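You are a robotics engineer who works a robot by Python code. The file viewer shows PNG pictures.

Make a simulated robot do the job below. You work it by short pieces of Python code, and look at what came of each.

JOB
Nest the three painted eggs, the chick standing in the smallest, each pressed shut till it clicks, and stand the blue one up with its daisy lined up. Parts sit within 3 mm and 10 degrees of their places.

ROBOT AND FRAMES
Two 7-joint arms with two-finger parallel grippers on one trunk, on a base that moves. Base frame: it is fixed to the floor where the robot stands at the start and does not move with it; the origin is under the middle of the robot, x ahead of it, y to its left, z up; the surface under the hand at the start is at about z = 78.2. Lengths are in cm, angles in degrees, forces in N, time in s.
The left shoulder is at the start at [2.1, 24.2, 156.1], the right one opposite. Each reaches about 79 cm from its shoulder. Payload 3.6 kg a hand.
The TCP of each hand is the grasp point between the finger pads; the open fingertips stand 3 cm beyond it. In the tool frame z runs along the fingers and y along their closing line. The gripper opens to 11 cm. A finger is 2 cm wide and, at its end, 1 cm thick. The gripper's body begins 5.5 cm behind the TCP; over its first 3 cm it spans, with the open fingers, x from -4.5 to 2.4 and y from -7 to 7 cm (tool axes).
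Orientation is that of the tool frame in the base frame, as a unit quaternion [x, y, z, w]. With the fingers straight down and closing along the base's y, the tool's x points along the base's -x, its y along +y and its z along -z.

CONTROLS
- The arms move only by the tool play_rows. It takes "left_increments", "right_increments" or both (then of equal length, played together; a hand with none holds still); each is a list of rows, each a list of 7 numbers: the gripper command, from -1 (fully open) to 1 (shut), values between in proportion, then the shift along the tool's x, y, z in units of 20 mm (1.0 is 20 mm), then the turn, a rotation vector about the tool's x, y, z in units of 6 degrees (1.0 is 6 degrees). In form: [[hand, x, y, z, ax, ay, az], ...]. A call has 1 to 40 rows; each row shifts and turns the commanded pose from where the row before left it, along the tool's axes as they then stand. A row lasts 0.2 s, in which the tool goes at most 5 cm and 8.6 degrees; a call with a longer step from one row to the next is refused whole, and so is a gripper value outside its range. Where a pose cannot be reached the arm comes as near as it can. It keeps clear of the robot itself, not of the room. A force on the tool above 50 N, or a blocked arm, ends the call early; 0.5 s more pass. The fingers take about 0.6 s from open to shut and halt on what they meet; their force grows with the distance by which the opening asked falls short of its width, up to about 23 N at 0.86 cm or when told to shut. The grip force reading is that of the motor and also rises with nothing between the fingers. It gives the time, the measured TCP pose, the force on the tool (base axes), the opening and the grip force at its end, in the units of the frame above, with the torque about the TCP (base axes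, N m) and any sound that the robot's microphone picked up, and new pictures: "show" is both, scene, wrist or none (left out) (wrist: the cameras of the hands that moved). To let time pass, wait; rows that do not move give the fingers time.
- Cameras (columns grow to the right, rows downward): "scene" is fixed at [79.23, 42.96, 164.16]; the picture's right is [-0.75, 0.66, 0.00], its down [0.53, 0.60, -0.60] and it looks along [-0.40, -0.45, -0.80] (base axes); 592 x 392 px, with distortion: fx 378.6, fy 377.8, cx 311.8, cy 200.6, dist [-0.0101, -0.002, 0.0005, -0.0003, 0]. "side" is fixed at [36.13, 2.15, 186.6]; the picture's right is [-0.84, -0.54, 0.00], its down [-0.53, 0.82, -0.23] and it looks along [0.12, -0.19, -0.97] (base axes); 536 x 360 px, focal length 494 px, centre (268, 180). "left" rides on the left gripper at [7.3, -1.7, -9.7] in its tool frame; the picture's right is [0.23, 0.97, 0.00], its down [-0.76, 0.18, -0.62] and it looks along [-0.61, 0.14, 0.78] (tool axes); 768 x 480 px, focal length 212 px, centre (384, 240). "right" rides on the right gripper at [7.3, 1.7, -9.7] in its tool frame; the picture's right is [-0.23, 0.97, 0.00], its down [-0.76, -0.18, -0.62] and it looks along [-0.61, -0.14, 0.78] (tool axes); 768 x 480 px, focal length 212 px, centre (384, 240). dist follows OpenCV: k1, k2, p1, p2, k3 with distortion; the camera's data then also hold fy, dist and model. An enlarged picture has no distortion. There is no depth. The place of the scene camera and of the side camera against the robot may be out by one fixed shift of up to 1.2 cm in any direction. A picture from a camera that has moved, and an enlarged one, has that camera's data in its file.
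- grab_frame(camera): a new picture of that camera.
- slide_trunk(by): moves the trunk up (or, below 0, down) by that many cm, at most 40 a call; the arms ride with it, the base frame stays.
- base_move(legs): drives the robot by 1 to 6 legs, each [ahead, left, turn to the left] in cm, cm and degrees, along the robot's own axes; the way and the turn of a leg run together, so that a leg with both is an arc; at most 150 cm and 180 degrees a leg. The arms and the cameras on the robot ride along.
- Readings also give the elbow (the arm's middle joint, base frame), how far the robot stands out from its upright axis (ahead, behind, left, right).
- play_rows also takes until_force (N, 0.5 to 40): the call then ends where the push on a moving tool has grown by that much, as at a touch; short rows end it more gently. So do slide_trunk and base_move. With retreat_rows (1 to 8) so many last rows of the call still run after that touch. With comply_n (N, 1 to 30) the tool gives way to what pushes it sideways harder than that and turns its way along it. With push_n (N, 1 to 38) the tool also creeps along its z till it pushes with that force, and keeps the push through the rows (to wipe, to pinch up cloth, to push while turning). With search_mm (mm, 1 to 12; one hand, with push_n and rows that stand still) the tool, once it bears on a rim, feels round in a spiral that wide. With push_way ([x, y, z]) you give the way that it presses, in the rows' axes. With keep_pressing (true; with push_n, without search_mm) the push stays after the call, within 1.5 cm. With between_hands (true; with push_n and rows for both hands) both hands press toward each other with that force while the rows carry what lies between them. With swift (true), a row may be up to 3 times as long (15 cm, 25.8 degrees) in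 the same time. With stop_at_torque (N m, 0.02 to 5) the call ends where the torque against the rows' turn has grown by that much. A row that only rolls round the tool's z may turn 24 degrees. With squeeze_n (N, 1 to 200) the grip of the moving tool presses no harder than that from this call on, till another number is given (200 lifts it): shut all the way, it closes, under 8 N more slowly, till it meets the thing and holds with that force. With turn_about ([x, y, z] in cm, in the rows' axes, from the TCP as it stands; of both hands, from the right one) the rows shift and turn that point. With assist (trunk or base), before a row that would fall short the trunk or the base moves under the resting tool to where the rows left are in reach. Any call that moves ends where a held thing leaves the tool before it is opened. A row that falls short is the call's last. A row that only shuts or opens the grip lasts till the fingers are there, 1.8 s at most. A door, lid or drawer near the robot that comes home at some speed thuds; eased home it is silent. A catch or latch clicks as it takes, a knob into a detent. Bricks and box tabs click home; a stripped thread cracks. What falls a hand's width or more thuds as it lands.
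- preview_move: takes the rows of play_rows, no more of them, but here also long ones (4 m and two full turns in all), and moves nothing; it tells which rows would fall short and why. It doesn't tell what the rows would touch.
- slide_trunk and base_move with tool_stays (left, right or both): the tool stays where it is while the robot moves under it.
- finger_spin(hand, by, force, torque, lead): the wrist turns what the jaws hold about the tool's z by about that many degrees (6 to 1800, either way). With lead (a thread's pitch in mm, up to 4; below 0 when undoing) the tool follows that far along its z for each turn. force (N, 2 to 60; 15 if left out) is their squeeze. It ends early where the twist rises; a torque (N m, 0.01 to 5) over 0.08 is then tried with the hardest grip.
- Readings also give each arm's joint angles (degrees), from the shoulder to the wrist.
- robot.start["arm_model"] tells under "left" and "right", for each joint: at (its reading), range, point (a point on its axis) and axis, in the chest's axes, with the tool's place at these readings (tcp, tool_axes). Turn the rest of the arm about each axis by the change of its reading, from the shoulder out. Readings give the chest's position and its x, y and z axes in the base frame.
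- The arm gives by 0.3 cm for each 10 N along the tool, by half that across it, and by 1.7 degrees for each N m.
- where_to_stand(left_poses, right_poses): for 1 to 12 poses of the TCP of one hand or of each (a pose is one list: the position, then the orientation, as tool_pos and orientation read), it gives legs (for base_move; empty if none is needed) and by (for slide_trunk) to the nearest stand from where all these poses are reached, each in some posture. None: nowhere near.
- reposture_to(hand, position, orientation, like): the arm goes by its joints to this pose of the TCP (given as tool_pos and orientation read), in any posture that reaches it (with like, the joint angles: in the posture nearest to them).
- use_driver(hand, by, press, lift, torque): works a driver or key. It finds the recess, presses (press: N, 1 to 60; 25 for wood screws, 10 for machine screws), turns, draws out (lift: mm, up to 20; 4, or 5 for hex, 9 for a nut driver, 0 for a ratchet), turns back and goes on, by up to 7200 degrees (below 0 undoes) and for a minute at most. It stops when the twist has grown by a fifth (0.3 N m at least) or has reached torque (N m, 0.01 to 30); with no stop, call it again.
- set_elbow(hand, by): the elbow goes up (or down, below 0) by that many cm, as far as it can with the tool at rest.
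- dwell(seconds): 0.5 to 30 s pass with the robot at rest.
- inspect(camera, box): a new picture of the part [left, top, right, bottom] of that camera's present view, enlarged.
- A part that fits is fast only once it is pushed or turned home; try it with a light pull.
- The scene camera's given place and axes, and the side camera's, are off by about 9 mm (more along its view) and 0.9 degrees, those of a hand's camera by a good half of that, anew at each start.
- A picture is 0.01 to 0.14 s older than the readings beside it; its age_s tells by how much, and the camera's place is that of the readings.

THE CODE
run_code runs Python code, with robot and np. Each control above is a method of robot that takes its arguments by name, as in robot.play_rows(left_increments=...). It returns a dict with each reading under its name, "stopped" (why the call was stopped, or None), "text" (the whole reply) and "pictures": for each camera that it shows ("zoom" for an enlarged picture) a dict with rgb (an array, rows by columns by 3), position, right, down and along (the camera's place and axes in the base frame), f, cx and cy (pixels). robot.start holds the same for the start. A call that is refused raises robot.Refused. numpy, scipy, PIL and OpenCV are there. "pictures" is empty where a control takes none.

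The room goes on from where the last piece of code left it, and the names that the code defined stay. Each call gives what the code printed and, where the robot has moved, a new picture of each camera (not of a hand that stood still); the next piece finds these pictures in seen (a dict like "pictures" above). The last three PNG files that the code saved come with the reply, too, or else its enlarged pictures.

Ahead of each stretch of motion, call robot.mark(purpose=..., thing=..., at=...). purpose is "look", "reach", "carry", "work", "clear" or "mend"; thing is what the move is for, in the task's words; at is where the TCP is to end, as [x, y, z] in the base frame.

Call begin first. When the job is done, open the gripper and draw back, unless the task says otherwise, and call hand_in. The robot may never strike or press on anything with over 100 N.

Request:
begin()

```text
The code runs in /workdir/runs/start0.
time_s: 0.0
left_tool_pos: [36.41, 33.55, 114.15]
left_orientation: [0.0, 1.0, 0.0, 0.0]
left_force: [-0.1, -0.8, -0.1]
left_wrist_torque: [0.01, -0.01, 0.0]
left_gripper_width: 10.99
left_gripper_force: 0.1
left_joint angles: [20.1, 51.6, -39.6, 101.9, 84.1, -103.0, 65.7]
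left_elbow: [11.3, 47.49, 137.17]
right_tool_pos: [40.04, -40.52, 113.1]
right_orientation: [0.0, 1.0, 0.0, 0.0]
right_force: [-0.2, -0.3, 0.7]
right_wrist_torque: [-0.02, -0.04, 0.02]
right_gripper_width: 11.0
right_gripper_force: 0.1
right_joint angles: [20.4, 1.1, 29.7, 86.4, 122.4, 132.0, 100.9]
right_elbow: [15.47, -26.1, 127.62]
trunk travel left (down, up): [-67.4, 8.9]
robot x, y, heading: [-0.39, -0.0, -0.5]
stands out: [45.2, 27.3, 55.3, 47.4]
chest position: [0.05, 0.05, 156.15]
chest axes: [[1.0, 0.0, -0.0023], [0.0, 1.0, 0.0], [0.0023, 0.0, 1.0]]
at 0 s; pictures: scene, right, left, side
```

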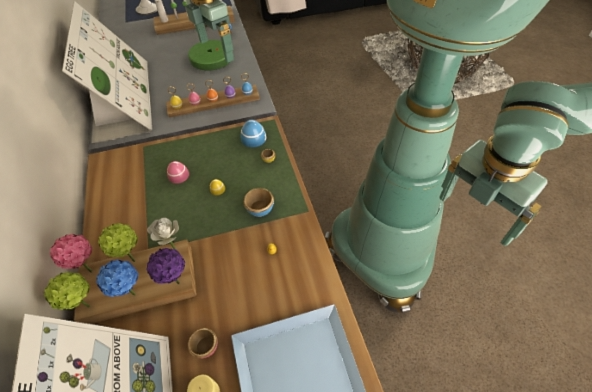

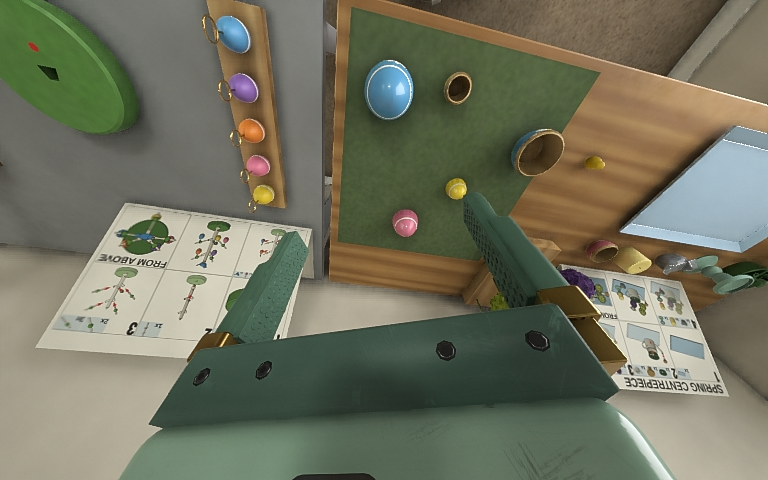

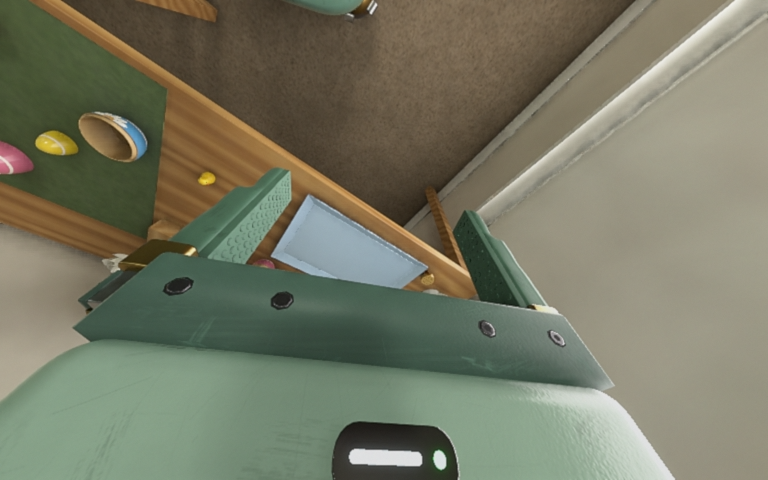

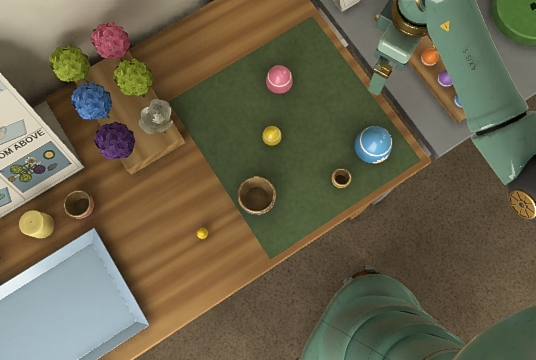

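```python
from PIL import Image
print(robot.start.keys())
for k,v in robot.start['pictures'].items():
    print(k,{a:(b if a!='rgb' else b.shape) for a,b in v.items()})
def zoom(cam,box,name):
    r=robot.inspect(camera=cam,box=box)
    z=r['pictures']['zoom']
    Image.fromarray(z['rgb']).save(name)
    print(name,{a:(b if a!='rgb' else b.shape) for a,b in z.items()})
    return z
z1=zoom('scene',[150,110,300,270],'z1.png')
z2=zoom('side',[180,50,410,250],'z2.png')
z3=zoom('scene',[160,310,260,392],'z3.png')
```

```text
dict_keys(['stopped', 'text', 'time_s', 'left_tool_pos', 'left_orientation', 'left_force', 'left_wrist_torque', 'left_gripper_width', 'left_gripper_force', 'left_joint angles', 'left_elbow', 'right_tool_pos', 'right_orientation', 'right_force', 'right_wrist_torque', 'right_gripper_width', 'right_gripper_force', 'right_joint angles', 'right_elbow', 'trunk travel left (down, up)', 'robot x, y, heading', 'stands out', 'chest position', 'chest axes', 'pictures', 'arm_model'])
scene {'position': array([ 79.23,  42.96, 164.16]), 'right': array([-0.7513,  0.66  ,  0.    ]), 'down': array([ 0.5269,  0.5999, -0.6021]), 'along': array([-0.3974, -0.4523, -0.7984]), 'f': 378.6, 'cx': 311.8, 'cy': 200.6, 'fy': 377.8, 'dist': array([-0.0101, -0.002 ,  0.0005, -0.0003,  0.    ]), 'model': 'radial', 'age_s': 0.089, 'rgb': (392, 592, 3)}
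right {'position': array([ 32.82, -38.81, 122.82]), 'right': array([ 2.275e-01,  9.738e-01, -1.000e-04]), 'down': array([ 0.7606, -0.1776,  0.6244]), 'along': array([ 0.608 , -0.1421, -0.781 ]), 'f': 211.8, 'cx': 384.0, 'cy': 240.0, 'age_s': 0.023, 'rgb': (480, 768, 3)}
left {'position': array([ 29.11,  31.98, 123.79]), 'right': array([-2.275e-01,  9.738e-01,  4.000e-04]), 'down': array([0.7615, 0.1777, 0.6232]), 'along': array([ 0.6068,  0.1421, -0.782 ]), 'f': 211.8, 'cx': 384.0, 'cy': 240.0, 'age_s': 0.022, 'rgb': (480, 768, 3)}
side {'position': array([ 36.13,   2.15, 186.6 ]), 'right': array([-0.8418, -0.5397,  0.    ]), 'down': array([-0.5252,  0.8192, -0.2303]), 'along': array([ 0.1243, -0.1939, -0.9731]), 'f': 494.5, 'cx': 268.0, 'cy': 180.0, 'age_s': 0.086, 'rgb': (360, 536, 3)}
z1.png {'position': array([ 79.23,  42.96, 164.16]), 'right': array([-0.7513,  0.66  ,  0.    ]), 'down': array([ 0.5269,  0.5999, -0.6021]), 'along': array([-0.3974, -0.4523, -0.7984]), 'f': 924.9, 'cx': 508.5, 'cy': 222.3, 'age_s': 0.089, 'rgb': (393, 592, 3)}
z2.png {'position': array([ 36.13,   2.15, 186.6 ]), 'right': array([-0.8418, -0.5397,  0.    ]), 'down': array([-0.5252,  0.8192, -0.2303]), 'along': array([ 0.1243, -0.1939, -0.9731]), 'f': 890.2, 'cx': 219.4, 'cy': 234.0, 'age_s': 0.086, 'rgb': (360, 536, 3)}
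z3.png {'position': array([ 79.23,  42.96, 164.16]), 'right': array([-0.7513,  0.66  ,  0.    ]), 'down': array([ 0.5269,  0.5999, -0.6021]), 'along': array([-0.3974, -0.4523, -0.7984]), 'f': 1795.8, 'cx': 780.2, 'cy': -520.4, 'age_s': 0.089, 'rgb': (393, 592, 3)}
at 0 s; pictures: z1.png, z2.png, z3.png
```

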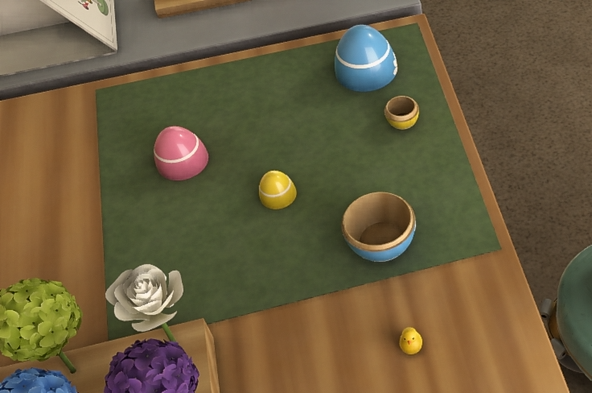

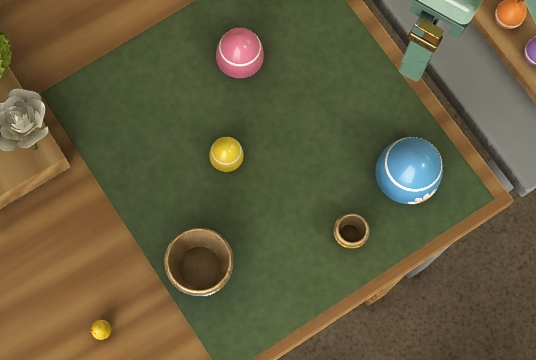

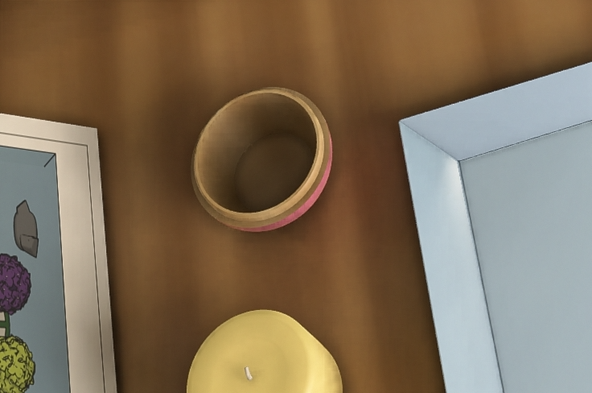

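```python
import cv2
Z={}
def zoomc(cam,c,w,name=None):
    W,H={'scene':(592,392),'side':(536,360),'left':(768,480),'right':(768,480)}[cam]
    h=w*H/W
    l=min(max(c[0]-w/2,0),W-w); t=min(max(c[1]-h/2,0),H-h)
    r=robot.inspect(camera=cam,box=[l,t,l+w,t+h])
    z=r['pictures']['zoom']
    if name: Image.fromarray(z['rgb']).save(name)
    return z
def sheet(ims,name,cols=3):
    h=max(i.shape[0] for i in ims); w=max(i.shape[1] for i in ims)
    rows=(len(ims)+cols-1)//cols
    S=np.zeros((rows*h,cols*w,3),np.uint8)
    for k,i in enumerate(ims):
        S[(k//cols)*h:(k//cols)*h+i.shape[0],(k%cols)*w:(k%cols)*w+i.shape[1]]=i
    Image.fromarray(S).save(name)
sc={'bt':(253,134),'yb':(268,156),'pt':(177,172),'yt':(217,187),'bb':(259,203),'ch':(272,248),'pb':(203,343)}
sd={'bt':(373,145),'yb':(341,178),'pt':(279,79),'yt':(271,135),'bb':(256,195),'ch':(202,233),'pb':(79,204)}
rt={'bt':(388,88),'yb':(458,88),'pt':(405,222),'yt':(456,188),'bb':(538,152),'ch':(595,162),'pb':(601,250)}
for k in sc:
    Z['scene',k]=zoomc('scene',sc[k],70)
    Z['side',k]=zoomc('side',sd[k],72)
    Z['right',k]=zoomc('right',rt[k],120)
sheet([Z['scene',k]['rgb'] for k in sc],'a.png')
sheet([Z['side',k]['rgb'] for k in sc],'b.png')
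sheet([Z['right',k]['rgb'] for k in sc],'c.png')
for k in Z: print(k,Z[k]['f'],Z[k]['cx'],Z[k]['cy'],Z[k]['rgb'].shape)
print(robot.start['arm_model'])
```

```text
('scene', 'bt') 3191.7 792.2 759.4 (393, 592, 3)
('side', 'bt') 3678.4 -513.0 440.3 (360, 536, 3)
('right', 'bt') 1355.4 358.4 1212.8 (480, 768, 3)
('scene', 'yb') 3191.7 665.5 573.0 (393, 592, 3)
('side', 'yb') 3678.4 -275.0 194.9 (360, 536, 3)
('right', 'yb') 1355.4 -89.6 1212.8 (480, 768, 3)
('scene', 'pt') 3185.9 1432.0 438.2 (393, 592, 3)
('side', 'pt') 3678.4 186.2 931.2 (360, 536, 3)
('right', 'pt') 1355.4 249.6 355.2 (480, 768, 3)
('scene', 'yt') 3191.7 1095.5 311.6 (393, 592, 3)
('side', 'yt') 3678.4 245.7 514.7 (360, 536, 3)
('right', 'yt') 1355.4 -76.8 572.8 (480, 768, 3)
('scene', 'bb') 3191.7 741.2 176.1 (393, 592, 3)
('side', 'bb') 3678.4 357.3 68.4 (360, 536, 3)
('right', 'bb') 1355.4 -601.6 803.2 (480, 768, 3)
('scene', 'ch') 3197.7 632.3 -205.1 (393, 592, 3)
('side', 'ch') 3678.4 758.9 -214.2 (360, 536, 3)
('right', 'ch') 1355.4 -966.4 739.2 (480, 768, 3)
('scene', 'pb') 3174.1 1209.9 -1002.4 (393, 592, 3)
('side', 'pb') 3678.4 1673.8 1.5 (360, 536, 3)
('right', 'pb') 1355.4 -1004.8 176.0 (480, 768, 3)
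{'left': {'at': [20.06, 51.57, -39.6, 101.94, 84.13, -103.04, 65.7], 'range': [[-66.0, 170.0], [-23.0, 147.0], [-147.0, 147.0], [2.0, 144.0], [-164.0, 164.0], [-164.0, 164.0], [-172.0, 172.0]], 'point': [[1.95, 17.36, 0.03], [1.95, 24.16, 0.03], [3.95, 31.5, -5.44], [11.22, 47.45, -18.78], [20.03, 44.38, -21.3], [36.32, 33.61, -22.86], [36.33, 33.61, -28.36]], 'axis': [[0.0, -1.0, 0.0], [0.9393, 0.0, 0.3432], [-0.2134, -0.7833, 0.5838], [-0.3915, -0.4789, -0.7857], [-0.8316, 0.5497, 0.0793], [-0.7899, -0.357, 0.4986], [-0.002, 0.0, 1.0]], 'slides': [False, False, False, False, False, False, False], 'tcp': [36.35, 33.61, -41.86], 'tool_axes': [[-1.0, -0.0008, -0.002], [-0.0008, 1.0, 0.0], [0.002, 0.0, -1.0]]}, 'right': {'at': [20.41, 1.12, 29.67, 86.45, 122.42, 132.01, 100.9], 'range': [[-66.0, 170.0], [-23.0, 147.0], [-147.0, 147.0], [2.0, 144.0], [-164.0, 164.0], [-164.0, 164.0], [-172.0, 172.0]], 'point': [[1.95, -17.38, 0.02], [1.95, -24.18, 0.02], [5.22, -24.36, -8.74], [15.21, -26.23, -28.3], [23.73, -30.76, -28.74], [40.0, -40.46, -23.77], [40.02, -40.46, -29.27]], 'axis': [[0.0, -1.0, 0.0], [-0.9371, 0.0, -0.3491], [0.349, -0.0195, -0.9369], [-0.4698, -0.8687, -0.1569], [0.8309, -0.4952, 0.2537], [0.8516, 0.1638, -0.4979], [0.0026, 0.0003, -1.0]], 'slides': [False, False, False, False, False, False, False], 'tcp': [40.05, -40.46, -42.77], 'tool_axes': [[-1.0, 0.0001, -0.0026], [0.0001, 1.0, 0.0003], [0.0026, 0.0003, -1.0]]}}
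at 0 s; pictures: a.png, b.png
```

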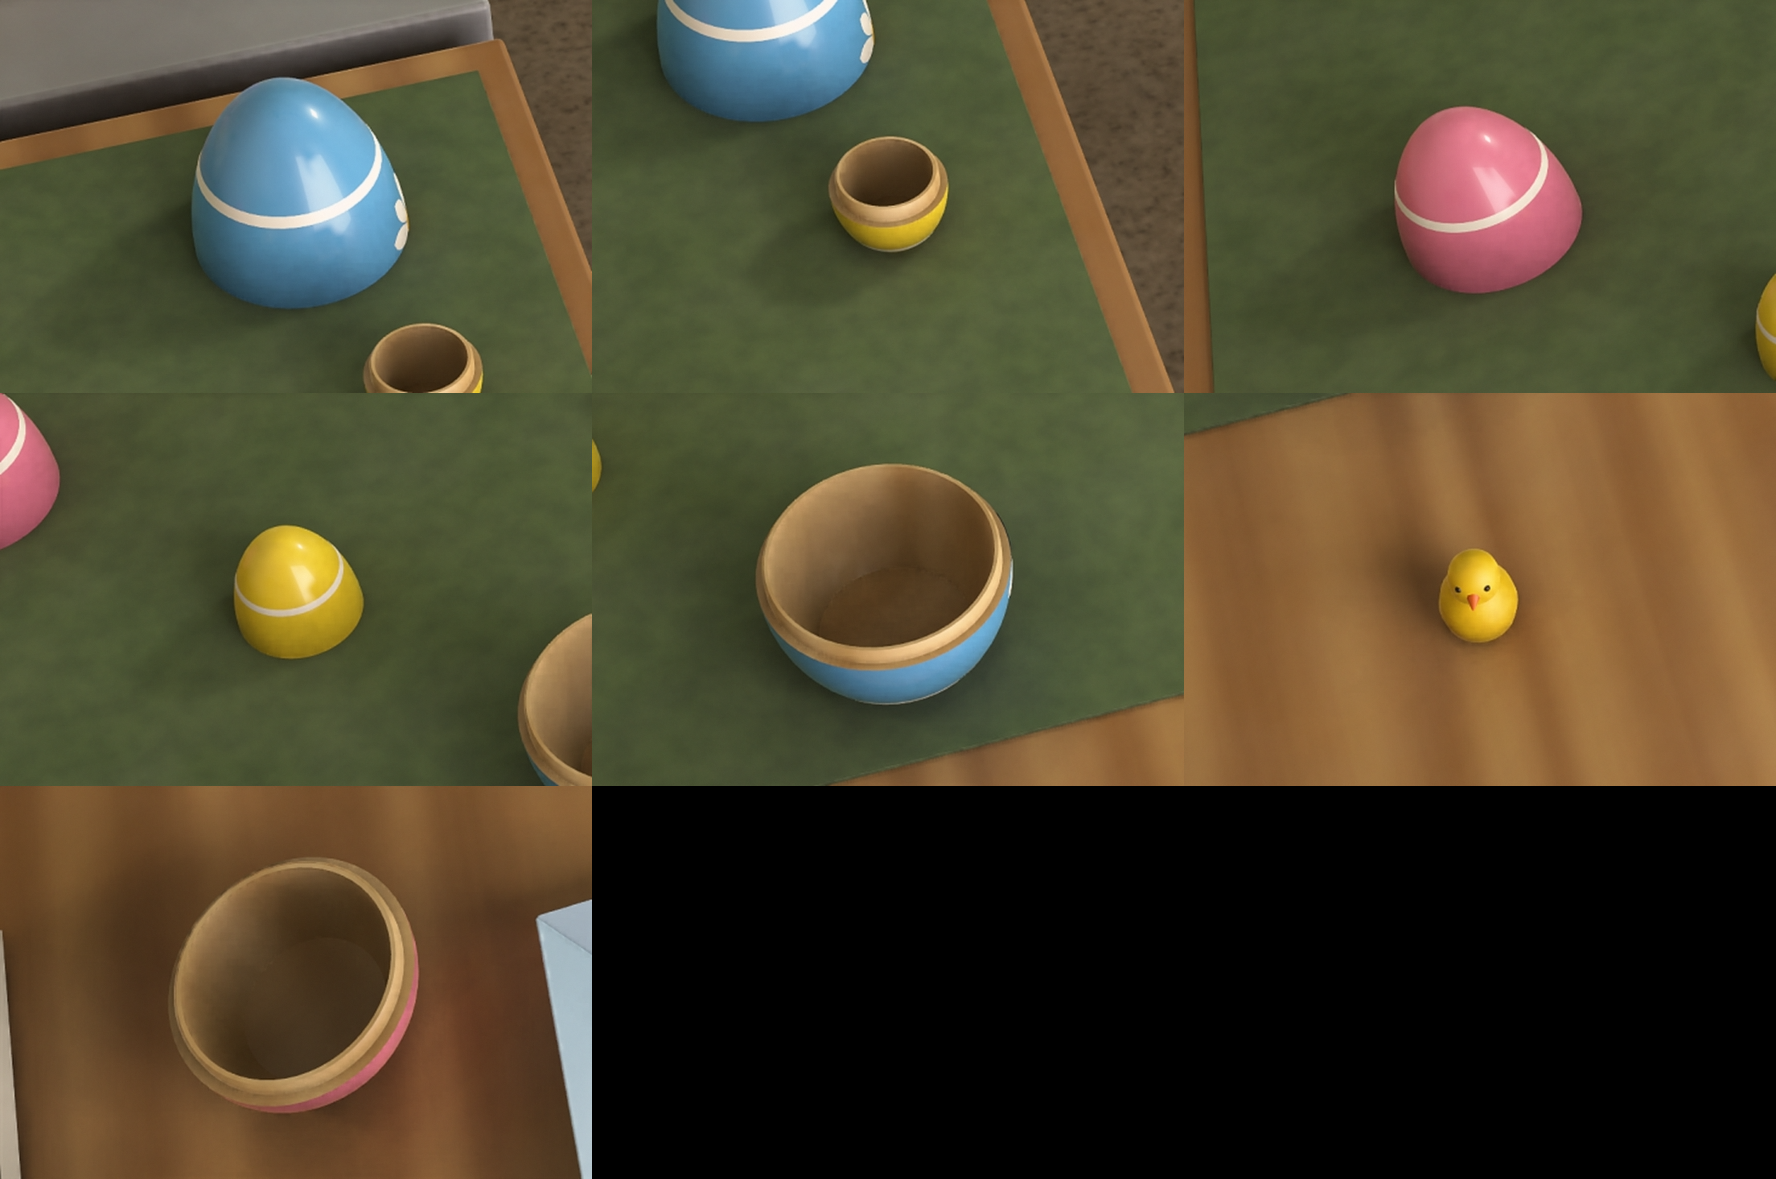

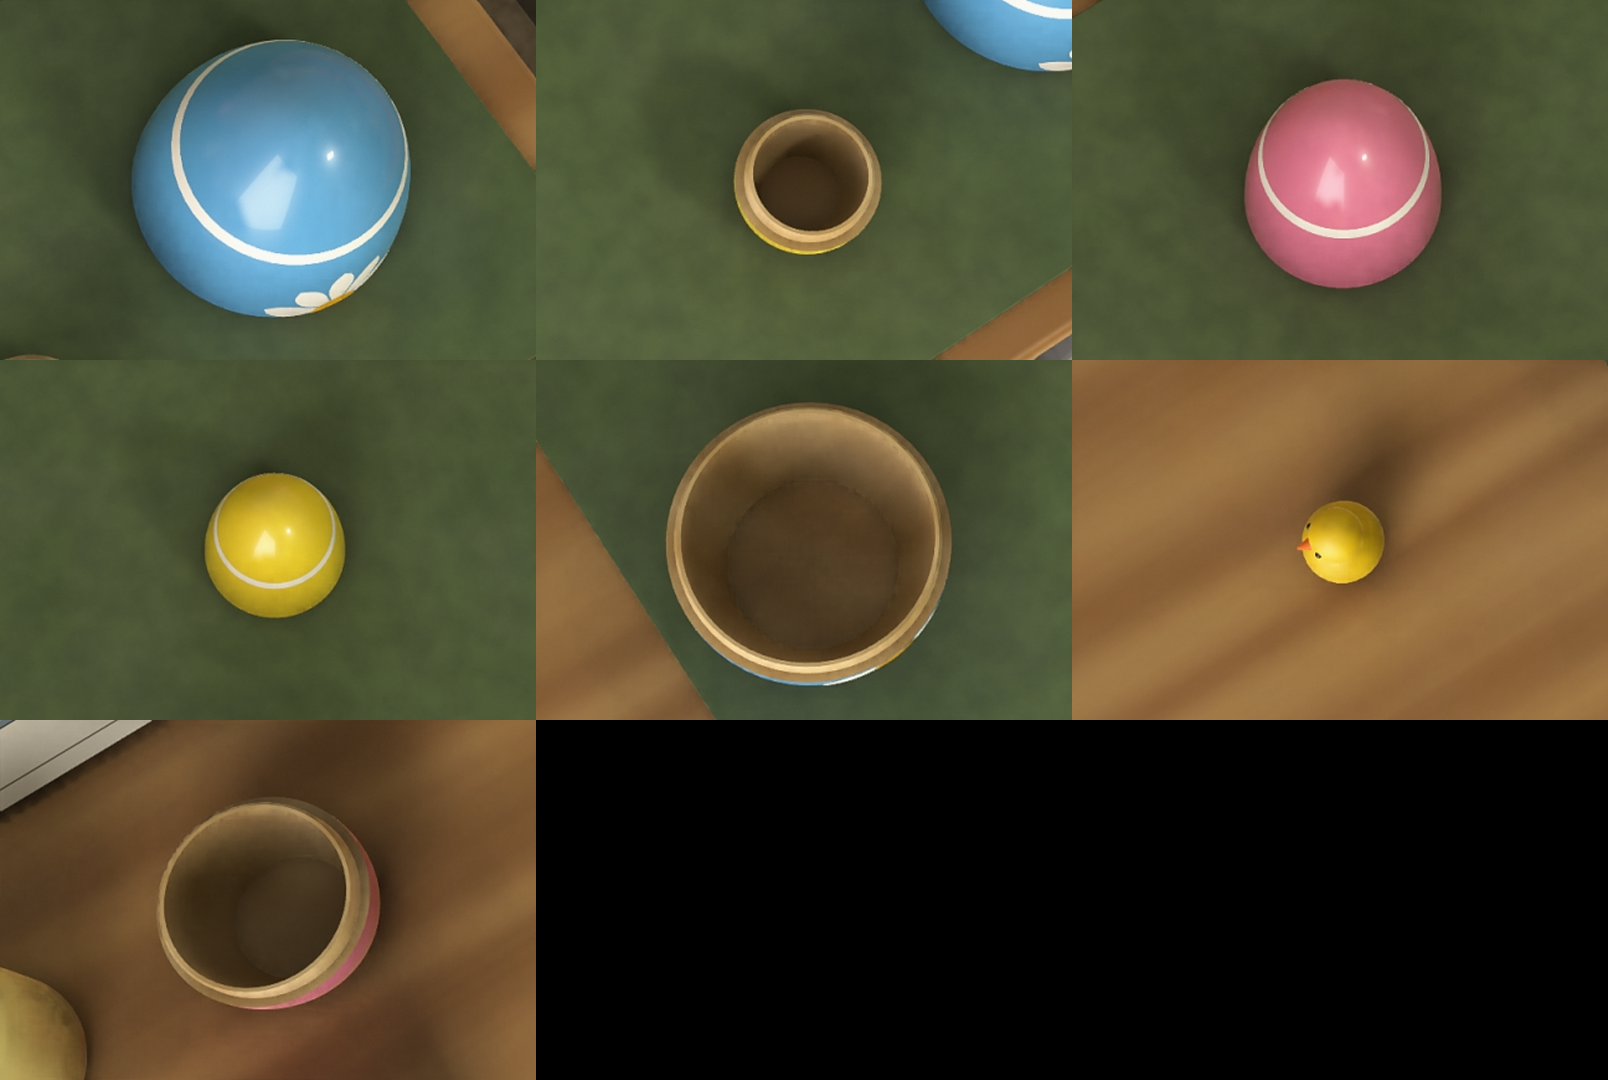

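View /workdir/runs/start0/c.png

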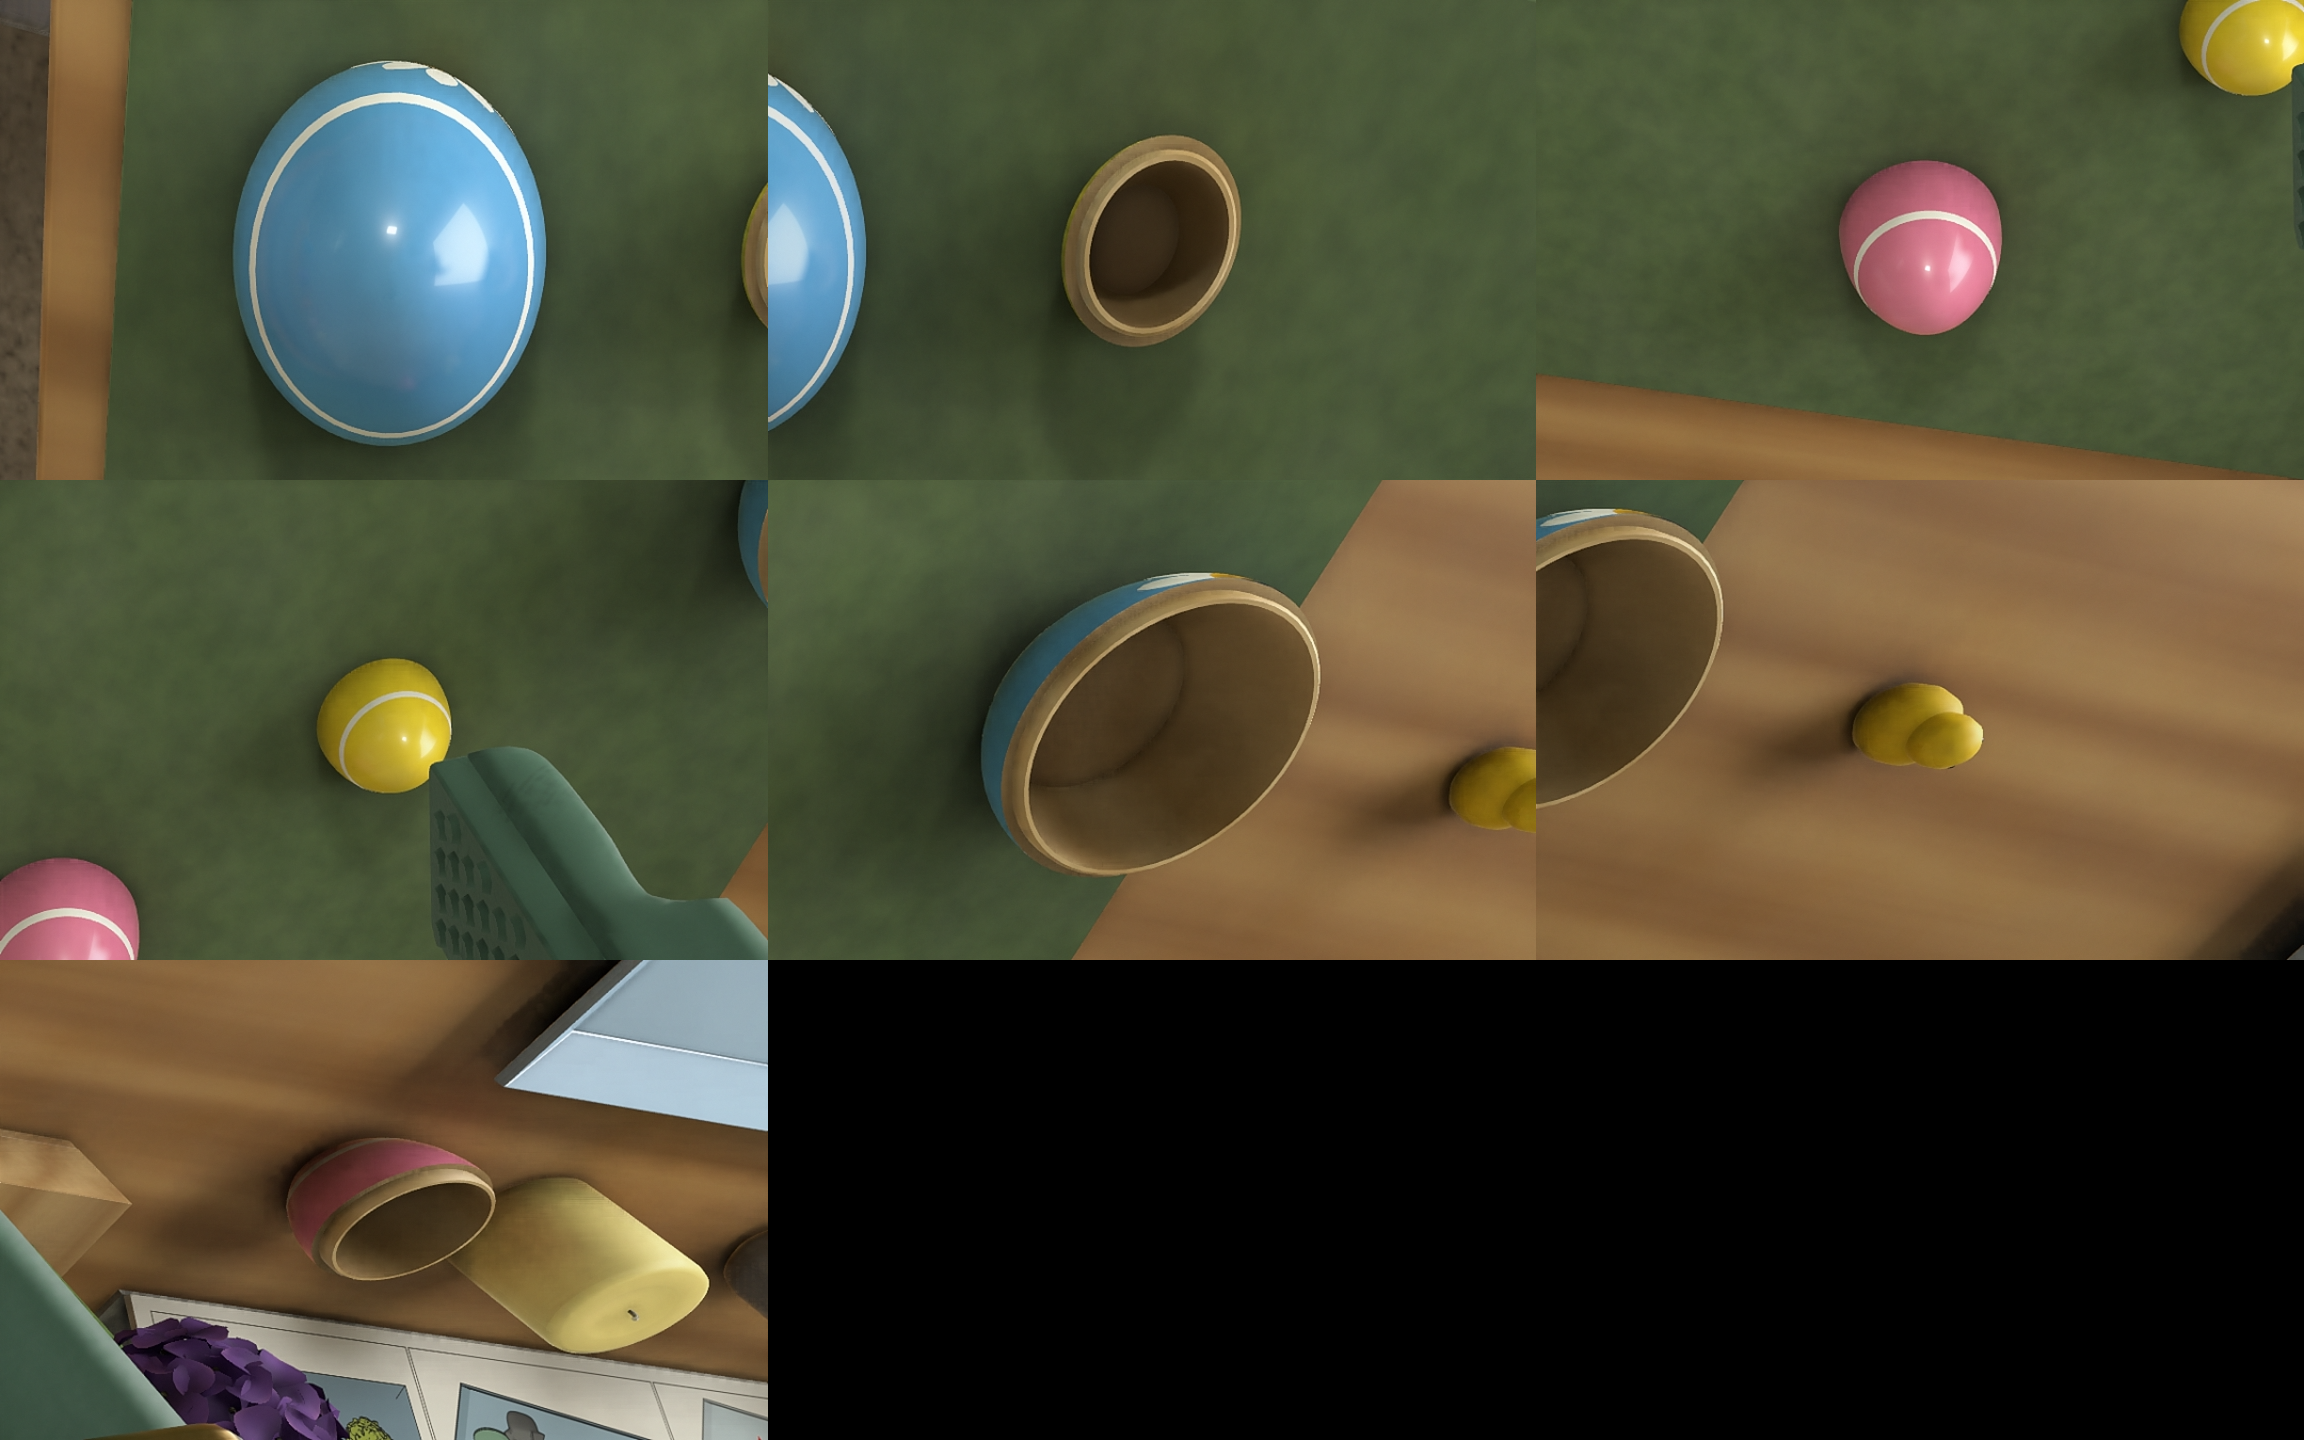

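```python
from scipy.spatial.transform import Rotation as Rot
from scipy.optimize import least_squares
lf={'bb':(113,137),'ch':(206,179),'yt':(57,143)}
for k in lf: Z['left',k]=zoomc('left',lf[k],120)
sheet([Z['left',k]['rgb'] for k in lf],'a.png',2)
def ray(p,u,v):
    d=p['along']+p['right']*(u-p['cx'])/p['f']+p['down']*(v-p['cy'])/p.get('fy',p['f'])
    return np.array(p['position'],float),d/np.linalg.norm(d)
def onz(p,u,v,z):
    o,d=ray(p,u,v); return o+d*(z-o[2])/d[2]
def proj(p,X):
    X=np.asarray(X,float)-p['position']
    zc=X@p['along']
    return np.stack([p['cx']+p['f']*(X@p['right'])/zc,p['cy']+p.get('fy',p['f'])*(X@p['down'])/zc],-1)
def tri(rs):
    A=np.zeros((3,3));b=np.zeros(3)
    for o,d in rs:
        M=np.eye(3)-np.outer(d,d);A+=M;b+=M@o
    X=np.linalg.solve(A,b)
    return X,[round(float(np.linalg.norm(np.cross(X-o,d))),2) for o,d in rs]
P0=robot.start['pictures']
for k in sc:
    rs=[ray(P0['scene'],*sc[k]),ray(P0['side'],*sd[k]),ray(P0['right'],*rt[k])]
    if k in lf: rs.append(ray(P0['left'],*lf[k]))
    X,e=tri(rs); print(k,X.round(2),e)
```

```text
bt [ 34.3  -38.41  79.7 ] [0.98, 0.38, 0.89]
yb [ 36.69 -27.42  80.05] [1.12, 0.82, 1.05]
pt [ 60.68 -40.09  80.28] [1.14, 0.58, 0.86]
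yt [ 54.81 -27.9   79.49] [1.11, 0.5, 1.02, 0.4]
bb [ 49.85 -13.78  81.86] [1.17, 0.73, 0.89, 0.42]
ch [55.46 -0.97 80.04] [1.05, 0.52, 0.77, 0.13]
pb [81.14  8.33 80.85] [0.93, 0.61, 0.46]
at 0 s; pictures: a.png
```

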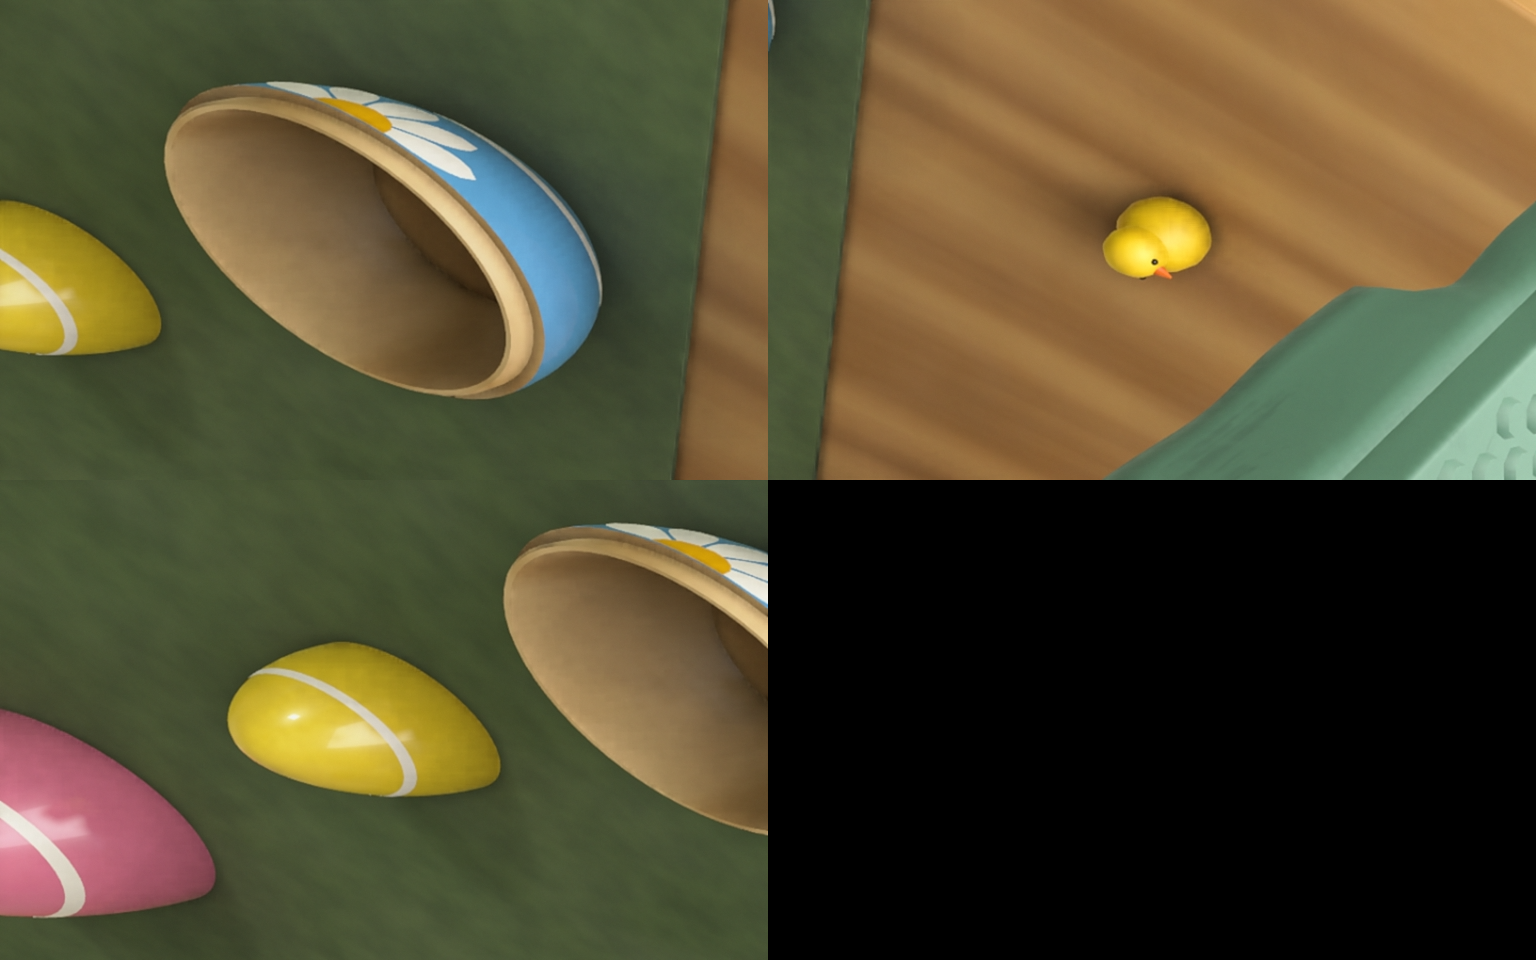

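```python
D=[0,1,0,0]
def qyaw(a): return (Rot.from_euler('z',a,degrees=True)*Rot.from_quat(D)).as_quat().tolist()
R_=[[34.3,-38.4,82]+D,[36.7,-27.4,84]+D,[60.7,-40,82]+D,[54.8,-27.9,82]+D,[49.9,-13.8,86]+D,[55.5,-1,83]+D]
print(robot.where_to_stand(right_poses=R_)['text'])
print(robot.where_to_stand(left_poses=[[81,8.3,83]+D])['text'])
print(robot.where_to_stand(right_poses=[[81,8.3,83]+D])['text'])
print(robot.where_to_stand(right_poses=R_,left_poses=[[81,8.3,83]+D])['text'])
Z['right','f1']=zoomc('right',(285,255),100); Z['right','f2']=zoomc('right',(485,215),100)
Z['left','f1']=zoomc('left',(275,190),100); Z['left','f2']=zoomc('left',(475,232),100)
sheet([Z[c,k]['rgb'] for c in('right','left') for k in('f1','f2')],'a.png',2)
```

```text
legs: [[7.5, 0.0, 0.0]]
by: -40.0
legs: [[30.0, 0.0, 0.0]]
by: -40.0
legs: [[30.0, 15.0, 0.0]]
by: -40.0
legs: [[22.5, 7.5, 0.0], [0.0, 0.0, -30.0]]
by: -40.0
at 0 s; pictures: scene, side, a.png
```

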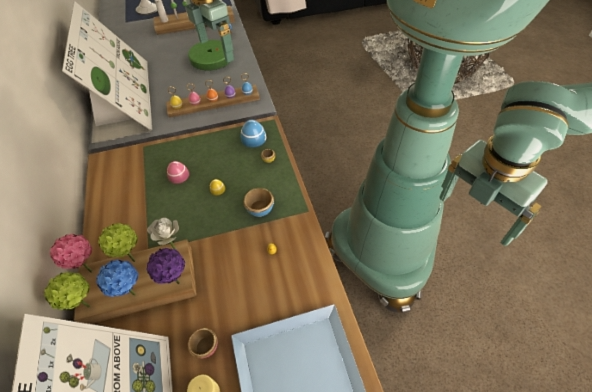

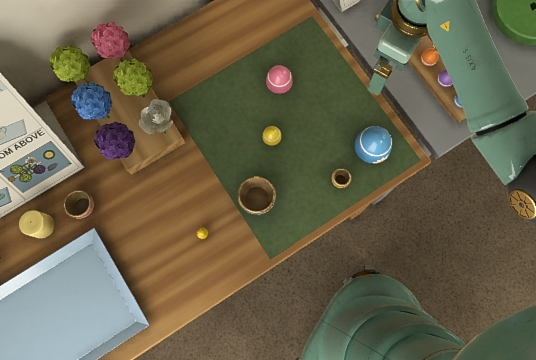

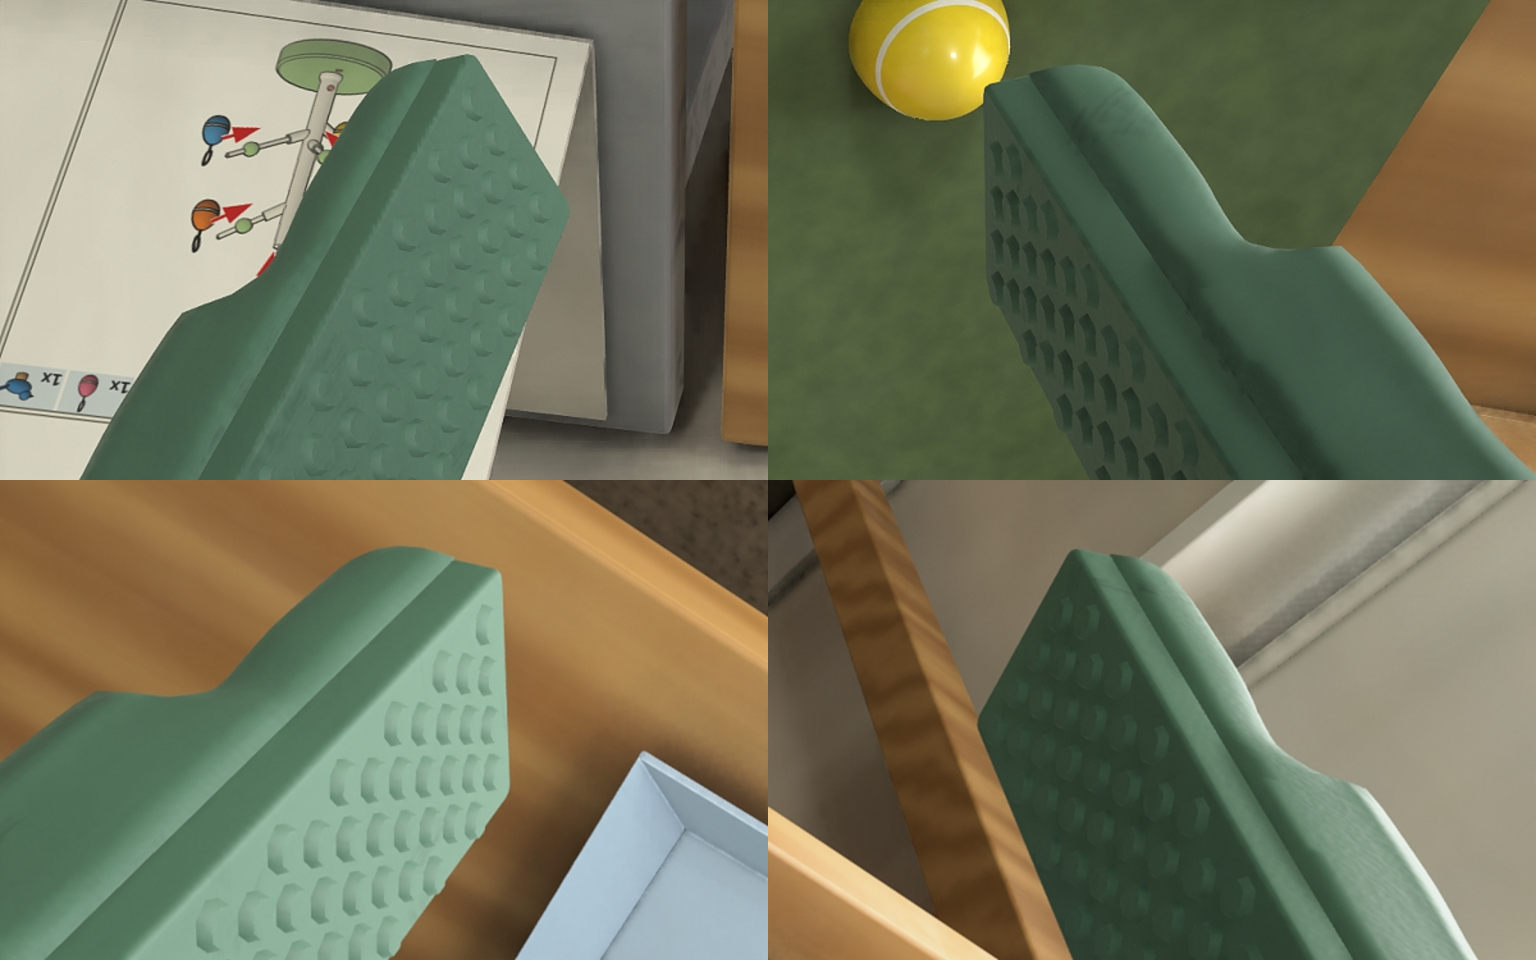

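```python
for nm,c,uv in [('corner','scene',(275,117)),('edge','scene',(385,392)),('corner','side',(431,157)),('edge','side',(122,359)),('back','side',(215,0)),('back','scene',(88,152)),
  ('tray','side',(95,229)),('tray','side',(148,325)),('candle','side',(36,224)),('block','side',(131,174)),('block','side',(186,140))]:
    print(nm,c,onz(P0[c],*uv,78.2).round(1))
for uv in [(330,240),(345,205),(400,310),(435,280),(333,255)]: print('base',onz(P0['scene'],*uv,10).round(1))
for nm,a,b in [('purple',(166,265),(114,141)),('blueh',(117,278),(91,101)),('rose',(163,231),(156,116)),('candle',(203,386),(36,224)),('card',(172,337),(83,168)),('traycorner',(232,336),(95,229))]:
    print(nm,tri([ray(P0['scene'],*a),ray(P0['side'],*b)]))
print('leg',onz(P0['left'],212,18,0),onz(P0['left'],430,187,0))
a=zoomc('scene',(350,250),240); b=zoomc('side',(360,260),300); c=zoomc('left',(270,80),300); d=zoomc('right',(560,80),400)
sheet([i['rgb'] for i in (a,b,c,d)],'a.png',2)
a=zoomc('scene',(160,310),260); b=zoomc('side',(100,180),220); d=zoomc('right',(630,270),260)
sheet([i['rgb'] for i in (a,b,d)],'b.png',2)
```

```text
corner scene [ 22.2 -40.9  78.2]
edge scene [57.8 41.3 78.2]
corner side [ 21.6 -44.   78.2]
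edge side [54.9 29.  78.2]
back side [ 85.6 -50.8  78.2]
back scene [ 76.7 -66.7  78.2]
tray side [76.  10.4 78.2]
tray side [54.3 20.6 78.2]
candle side [87.7 16.6 78.2]
block side [76.8 -3.9 78.2]
block side [ 70.9 -17.2  78.2]
base [ 11.5 -21.1  10. ]
base [ -8.3 -31.2  10. ]
base [12.7 23.2 10. ]
base [-9.3 24.4 10. ]
base [ 15.9 -14.3  10. ]
purple (array([78.23188145, -6.45736042, 91.30539527]), [0.67, 0.67])
blueh (array([ 87.50926594, -10.86266728,  90.88181211]), [0.74, 0.74])
rose (array([ 74.53757505, -15.49276658,  90.38508147]), [0.74, 0.74])
candle (array([85.43808859, 16.42091475, 81.9223955 ]), [0.56, 0.56])
card (array([85.96177839,  1.46798323, 77.97416116]), [1.05, 1.05])
traycorner (array([75.41376397, 10.78243733, 78.65235265]), [0.59, 0.59])
leg [ 28.53887851 -40.02139444   0.        ] [77.52932017 72.78251235  0.        ]
at 0 s; pictures: a.png, b.png
```

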